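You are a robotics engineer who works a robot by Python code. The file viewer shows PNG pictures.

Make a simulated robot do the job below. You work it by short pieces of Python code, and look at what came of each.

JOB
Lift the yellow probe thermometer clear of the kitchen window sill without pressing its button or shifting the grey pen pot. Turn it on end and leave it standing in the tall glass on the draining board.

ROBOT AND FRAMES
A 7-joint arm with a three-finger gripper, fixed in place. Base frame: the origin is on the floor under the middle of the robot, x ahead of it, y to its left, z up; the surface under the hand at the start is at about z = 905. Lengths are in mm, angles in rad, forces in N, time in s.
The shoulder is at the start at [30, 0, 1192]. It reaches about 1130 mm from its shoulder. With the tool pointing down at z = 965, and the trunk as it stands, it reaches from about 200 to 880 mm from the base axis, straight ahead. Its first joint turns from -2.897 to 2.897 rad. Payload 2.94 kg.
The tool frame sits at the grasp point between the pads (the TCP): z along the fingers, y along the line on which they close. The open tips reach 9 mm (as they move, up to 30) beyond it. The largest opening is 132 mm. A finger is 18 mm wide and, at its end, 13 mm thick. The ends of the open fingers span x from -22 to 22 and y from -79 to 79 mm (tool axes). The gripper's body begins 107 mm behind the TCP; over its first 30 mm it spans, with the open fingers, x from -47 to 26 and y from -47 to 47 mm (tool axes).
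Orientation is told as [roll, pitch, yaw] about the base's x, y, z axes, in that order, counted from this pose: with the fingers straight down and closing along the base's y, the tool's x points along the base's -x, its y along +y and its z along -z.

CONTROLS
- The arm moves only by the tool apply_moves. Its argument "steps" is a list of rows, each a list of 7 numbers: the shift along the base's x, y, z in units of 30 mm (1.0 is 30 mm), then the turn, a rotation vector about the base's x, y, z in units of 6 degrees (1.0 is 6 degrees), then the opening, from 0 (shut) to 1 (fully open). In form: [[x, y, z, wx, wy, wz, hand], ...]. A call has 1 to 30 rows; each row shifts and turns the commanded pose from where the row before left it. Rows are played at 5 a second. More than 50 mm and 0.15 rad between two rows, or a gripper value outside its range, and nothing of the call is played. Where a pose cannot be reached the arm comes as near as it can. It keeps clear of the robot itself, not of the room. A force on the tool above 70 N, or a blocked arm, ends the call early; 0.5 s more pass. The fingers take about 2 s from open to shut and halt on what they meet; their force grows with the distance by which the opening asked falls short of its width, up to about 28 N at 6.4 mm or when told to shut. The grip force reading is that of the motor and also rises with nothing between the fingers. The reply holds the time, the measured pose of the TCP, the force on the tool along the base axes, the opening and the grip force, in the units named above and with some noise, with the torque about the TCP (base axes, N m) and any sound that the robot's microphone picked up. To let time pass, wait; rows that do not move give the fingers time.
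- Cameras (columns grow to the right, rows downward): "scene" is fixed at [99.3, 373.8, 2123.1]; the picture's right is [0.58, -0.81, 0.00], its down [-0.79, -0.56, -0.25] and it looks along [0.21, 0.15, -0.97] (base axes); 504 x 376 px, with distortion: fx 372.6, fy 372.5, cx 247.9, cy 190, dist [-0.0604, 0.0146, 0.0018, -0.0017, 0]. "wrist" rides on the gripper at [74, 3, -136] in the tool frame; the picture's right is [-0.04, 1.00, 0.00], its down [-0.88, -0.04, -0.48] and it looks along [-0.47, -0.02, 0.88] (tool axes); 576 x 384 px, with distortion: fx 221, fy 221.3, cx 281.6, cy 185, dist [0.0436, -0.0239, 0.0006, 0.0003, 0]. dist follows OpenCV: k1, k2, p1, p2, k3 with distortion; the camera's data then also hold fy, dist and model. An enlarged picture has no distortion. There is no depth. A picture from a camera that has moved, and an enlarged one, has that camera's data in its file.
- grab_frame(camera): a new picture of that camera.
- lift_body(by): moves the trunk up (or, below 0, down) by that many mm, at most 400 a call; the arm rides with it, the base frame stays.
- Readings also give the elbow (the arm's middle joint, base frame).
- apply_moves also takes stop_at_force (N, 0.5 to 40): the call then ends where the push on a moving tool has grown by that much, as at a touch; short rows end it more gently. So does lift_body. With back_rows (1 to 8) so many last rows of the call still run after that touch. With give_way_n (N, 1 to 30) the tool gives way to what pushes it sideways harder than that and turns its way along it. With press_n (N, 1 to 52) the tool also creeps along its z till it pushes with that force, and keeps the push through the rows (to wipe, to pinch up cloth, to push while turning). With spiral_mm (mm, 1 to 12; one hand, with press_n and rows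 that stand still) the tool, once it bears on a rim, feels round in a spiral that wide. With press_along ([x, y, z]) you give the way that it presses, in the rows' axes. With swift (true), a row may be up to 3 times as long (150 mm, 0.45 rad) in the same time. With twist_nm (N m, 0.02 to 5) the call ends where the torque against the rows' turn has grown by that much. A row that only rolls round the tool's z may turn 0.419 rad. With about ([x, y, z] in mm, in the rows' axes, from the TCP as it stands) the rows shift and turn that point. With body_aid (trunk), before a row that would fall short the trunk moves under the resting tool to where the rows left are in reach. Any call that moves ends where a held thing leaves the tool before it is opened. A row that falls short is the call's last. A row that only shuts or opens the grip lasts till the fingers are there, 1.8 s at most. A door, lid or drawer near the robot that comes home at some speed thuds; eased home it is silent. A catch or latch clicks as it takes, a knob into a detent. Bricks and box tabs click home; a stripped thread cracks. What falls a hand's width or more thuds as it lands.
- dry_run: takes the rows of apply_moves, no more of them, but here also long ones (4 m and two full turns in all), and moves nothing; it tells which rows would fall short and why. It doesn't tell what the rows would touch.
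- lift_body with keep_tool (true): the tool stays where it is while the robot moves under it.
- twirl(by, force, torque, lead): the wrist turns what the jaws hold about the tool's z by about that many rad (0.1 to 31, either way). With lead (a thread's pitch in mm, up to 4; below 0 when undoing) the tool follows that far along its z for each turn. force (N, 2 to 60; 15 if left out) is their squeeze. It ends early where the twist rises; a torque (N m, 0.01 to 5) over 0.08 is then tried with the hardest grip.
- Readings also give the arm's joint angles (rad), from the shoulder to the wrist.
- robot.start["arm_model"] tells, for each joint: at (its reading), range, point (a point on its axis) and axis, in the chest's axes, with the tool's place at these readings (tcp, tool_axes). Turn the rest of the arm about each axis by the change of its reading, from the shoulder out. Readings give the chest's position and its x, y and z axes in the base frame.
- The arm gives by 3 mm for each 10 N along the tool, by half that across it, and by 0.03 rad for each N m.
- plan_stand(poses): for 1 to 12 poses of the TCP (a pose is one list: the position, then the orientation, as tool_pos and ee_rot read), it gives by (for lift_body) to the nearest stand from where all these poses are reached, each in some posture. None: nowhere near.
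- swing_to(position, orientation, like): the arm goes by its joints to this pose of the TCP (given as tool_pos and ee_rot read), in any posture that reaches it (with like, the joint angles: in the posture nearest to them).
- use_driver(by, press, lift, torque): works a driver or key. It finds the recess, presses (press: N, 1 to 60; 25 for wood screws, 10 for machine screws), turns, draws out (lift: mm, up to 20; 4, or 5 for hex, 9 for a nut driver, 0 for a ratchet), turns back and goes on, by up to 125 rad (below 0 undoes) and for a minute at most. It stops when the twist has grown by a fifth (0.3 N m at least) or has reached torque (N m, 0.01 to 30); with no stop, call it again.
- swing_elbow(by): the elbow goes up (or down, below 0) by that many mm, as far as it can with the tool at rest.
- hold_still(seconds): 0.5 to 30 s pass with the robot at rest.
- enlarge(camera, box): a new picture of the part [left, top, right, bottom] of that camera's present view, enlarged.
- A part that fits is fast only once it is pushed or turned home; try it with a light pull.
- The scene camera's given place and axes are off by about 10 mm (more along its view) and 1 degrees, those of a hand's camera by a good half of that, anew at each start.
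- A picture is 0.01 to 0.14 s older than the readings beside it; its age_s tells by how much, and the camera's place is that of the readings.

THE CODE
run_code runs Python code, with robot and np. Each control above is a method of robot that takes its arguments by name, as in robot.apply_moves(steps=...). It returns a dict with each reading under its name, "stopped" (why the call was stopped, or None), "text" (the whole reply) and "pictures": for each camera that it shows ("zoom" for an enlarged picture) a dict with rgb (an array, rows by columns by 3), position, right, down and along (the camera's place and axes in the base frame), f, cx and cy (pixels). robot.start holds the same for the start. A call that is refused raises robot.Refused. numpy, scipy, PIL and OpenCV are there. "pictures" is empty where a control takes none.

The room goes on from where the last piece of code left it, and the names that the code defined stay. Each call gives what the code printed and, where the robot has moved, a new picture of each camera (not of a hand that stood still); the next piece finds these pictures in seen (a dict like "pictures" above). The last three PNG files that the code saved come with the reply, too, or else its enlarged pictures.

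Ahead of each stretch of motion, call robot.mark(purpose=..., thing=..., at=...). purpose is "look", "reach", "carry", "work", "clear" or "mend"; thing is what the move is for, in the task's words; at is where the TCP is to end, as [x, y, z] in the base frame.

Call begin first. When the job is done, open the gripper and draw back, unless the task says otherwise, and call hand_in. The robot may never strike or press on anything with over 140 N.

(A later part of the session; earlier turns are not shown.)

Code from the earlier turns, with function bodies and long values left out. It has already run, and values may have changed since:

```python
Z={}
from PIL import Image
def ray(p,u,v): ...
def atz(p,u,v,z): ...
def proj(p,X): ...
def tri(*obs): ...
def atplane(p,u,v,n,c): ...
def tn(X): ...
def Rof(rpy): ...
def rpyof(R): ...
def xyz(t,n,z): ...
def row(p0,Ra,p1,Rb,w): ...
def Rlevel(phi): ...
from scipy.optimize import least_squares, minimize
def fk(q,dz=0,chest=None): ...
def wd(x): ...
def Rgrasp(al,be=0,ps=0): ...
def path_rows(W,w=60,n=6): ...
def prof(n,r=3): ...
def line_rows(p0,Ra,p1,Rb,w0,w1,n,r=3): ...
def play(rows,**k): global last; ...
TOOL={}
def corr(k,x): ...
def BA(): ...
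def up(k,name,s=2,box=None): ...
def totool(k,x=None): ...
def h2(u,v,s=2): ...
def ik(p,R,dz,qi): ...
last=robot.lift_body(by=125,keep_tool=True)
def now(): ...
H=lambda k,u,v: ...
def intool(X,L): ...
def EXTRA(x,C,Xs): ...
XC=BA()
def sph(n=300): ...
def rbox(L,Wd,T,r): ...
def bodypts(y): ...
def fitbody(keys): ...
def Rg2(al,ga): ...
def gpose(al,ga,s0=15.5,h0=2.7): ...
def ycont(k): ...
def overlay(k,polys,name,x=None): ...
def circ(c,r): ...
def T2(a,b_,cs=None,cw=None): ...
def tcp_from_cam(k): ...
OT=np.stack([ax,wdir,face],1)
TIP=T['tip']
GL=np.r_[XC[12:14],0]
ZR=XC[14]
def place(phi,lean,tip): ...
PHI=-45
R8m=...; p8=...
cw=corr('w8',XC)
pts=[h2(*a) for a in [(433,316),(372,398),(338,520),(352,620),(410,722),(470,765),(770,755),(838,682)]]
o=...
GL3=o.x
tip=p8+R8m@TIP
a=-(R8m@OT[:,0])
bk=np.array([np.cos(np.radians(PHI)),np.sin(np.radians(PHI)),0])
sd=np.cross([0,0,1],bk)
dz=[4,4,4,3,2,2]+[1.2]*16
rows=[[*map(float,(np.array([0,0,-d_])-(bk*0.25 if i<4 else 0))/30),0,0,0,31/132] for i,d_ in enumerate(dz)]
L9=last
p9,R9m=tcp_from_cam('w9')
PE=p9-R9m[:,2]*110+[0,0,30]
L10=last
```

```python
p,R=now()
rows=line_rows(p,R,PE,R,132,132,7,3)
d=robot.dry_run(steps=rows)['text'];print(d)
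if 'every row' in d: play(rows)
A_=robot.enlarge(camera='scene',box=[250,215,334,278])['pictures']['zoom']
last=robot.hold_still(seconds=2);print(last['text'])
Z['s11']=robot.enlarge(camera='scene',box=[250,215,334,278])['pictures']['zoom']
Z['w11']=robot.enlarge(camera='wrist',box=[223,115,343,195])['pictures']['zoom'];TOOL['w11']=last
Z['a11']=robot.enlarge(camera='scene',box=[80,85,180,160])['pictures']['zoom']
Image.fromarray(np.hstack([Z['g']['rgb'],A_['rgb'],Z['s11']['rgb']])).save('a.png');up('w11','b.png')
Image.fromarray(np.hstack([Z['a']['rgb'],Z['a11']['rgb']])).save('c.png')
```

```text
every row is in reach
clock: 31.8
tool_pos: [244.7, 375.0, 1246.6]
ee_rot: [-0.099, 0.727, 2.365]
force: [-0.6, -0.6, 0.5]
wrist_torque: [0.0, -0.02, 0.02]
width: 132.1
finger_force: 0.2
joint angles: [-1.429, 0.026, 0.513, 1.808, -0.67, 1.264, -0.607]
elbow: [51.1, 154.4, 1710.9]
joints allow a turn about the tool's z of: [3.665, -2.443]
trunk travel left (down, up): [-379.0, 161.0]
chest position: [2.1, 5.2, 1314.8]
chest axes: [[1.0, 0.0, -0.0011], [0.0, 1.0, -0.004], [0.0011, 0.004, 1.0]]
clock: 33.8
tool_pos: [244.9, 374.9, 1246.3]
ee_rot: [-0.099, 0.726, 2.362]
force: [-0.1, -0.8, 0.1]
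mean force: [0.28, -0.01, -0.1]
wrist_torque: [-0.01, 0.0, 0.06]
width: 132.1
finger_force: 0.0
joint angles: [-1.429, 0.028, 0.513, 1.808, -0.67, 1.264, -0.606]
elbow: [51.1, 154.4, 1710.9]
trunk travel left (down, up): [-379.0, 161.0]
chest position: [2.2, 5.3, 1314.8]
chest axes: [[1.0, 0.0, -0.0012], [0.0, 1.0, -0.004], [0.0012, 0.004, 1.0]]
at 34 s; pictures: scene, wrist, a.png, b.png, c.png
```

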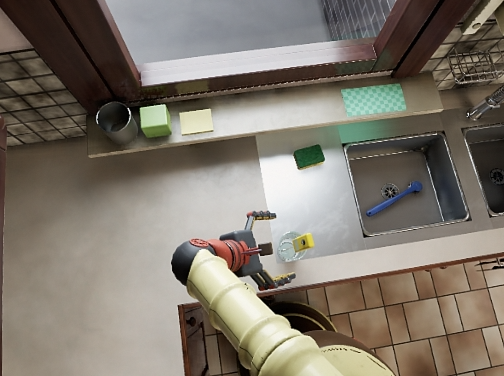

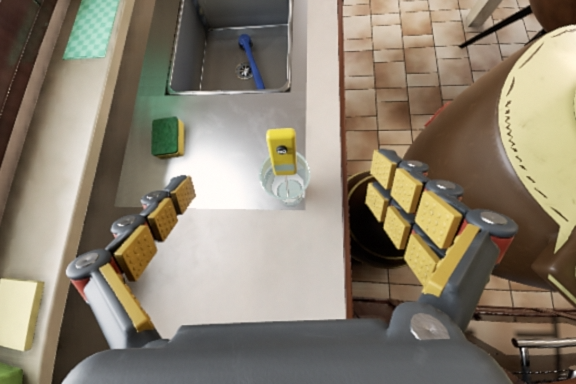

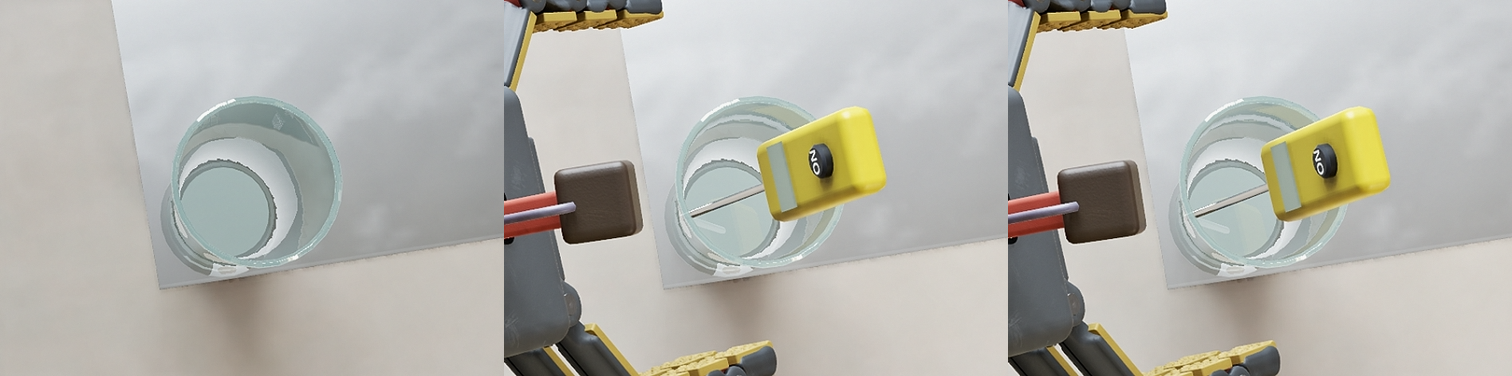

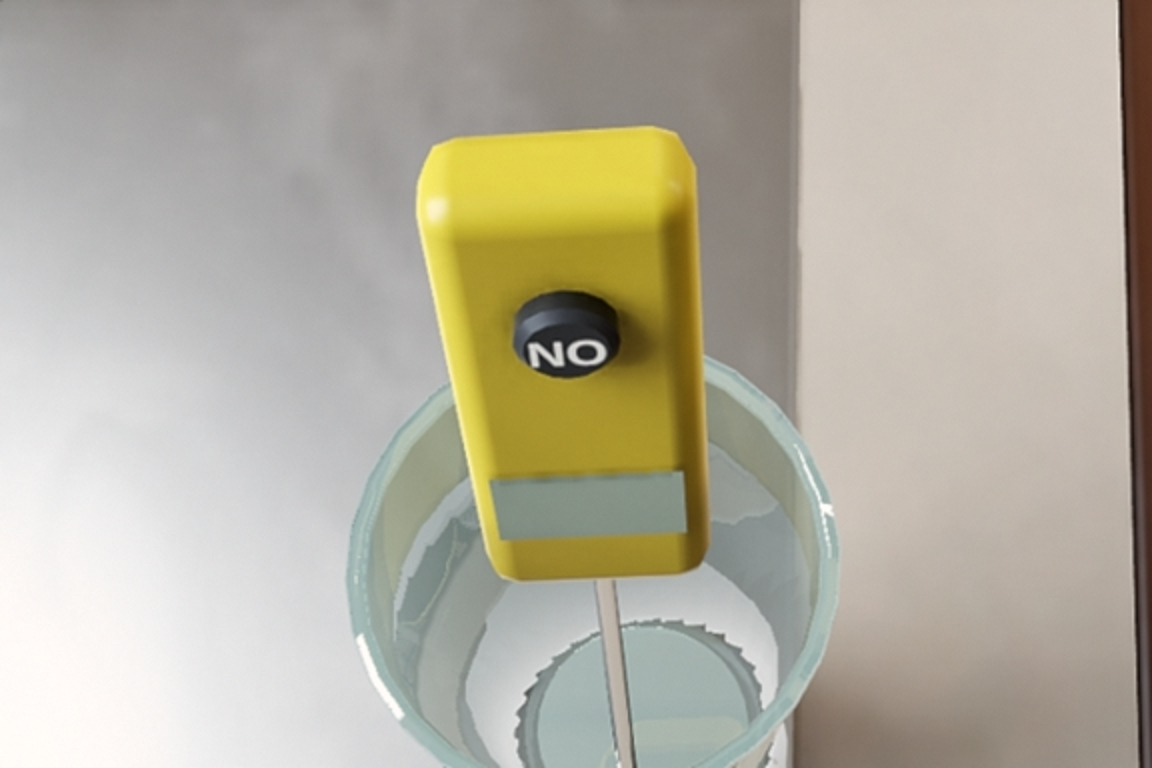

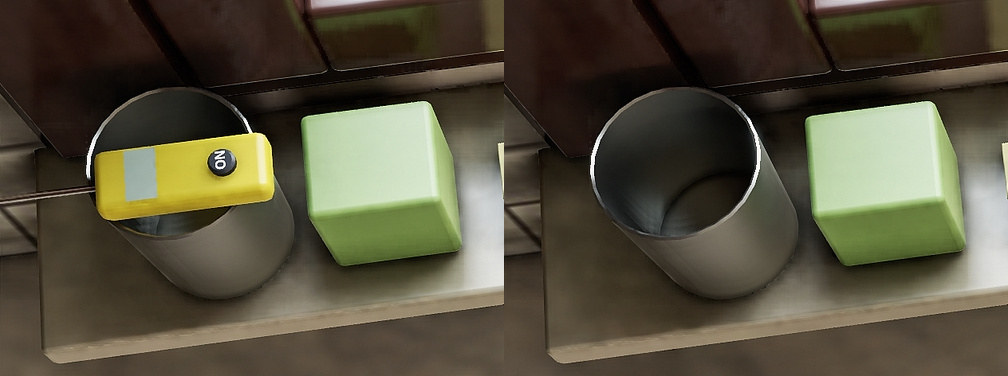

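Request:
hand_in()

```text
Handed in.
```

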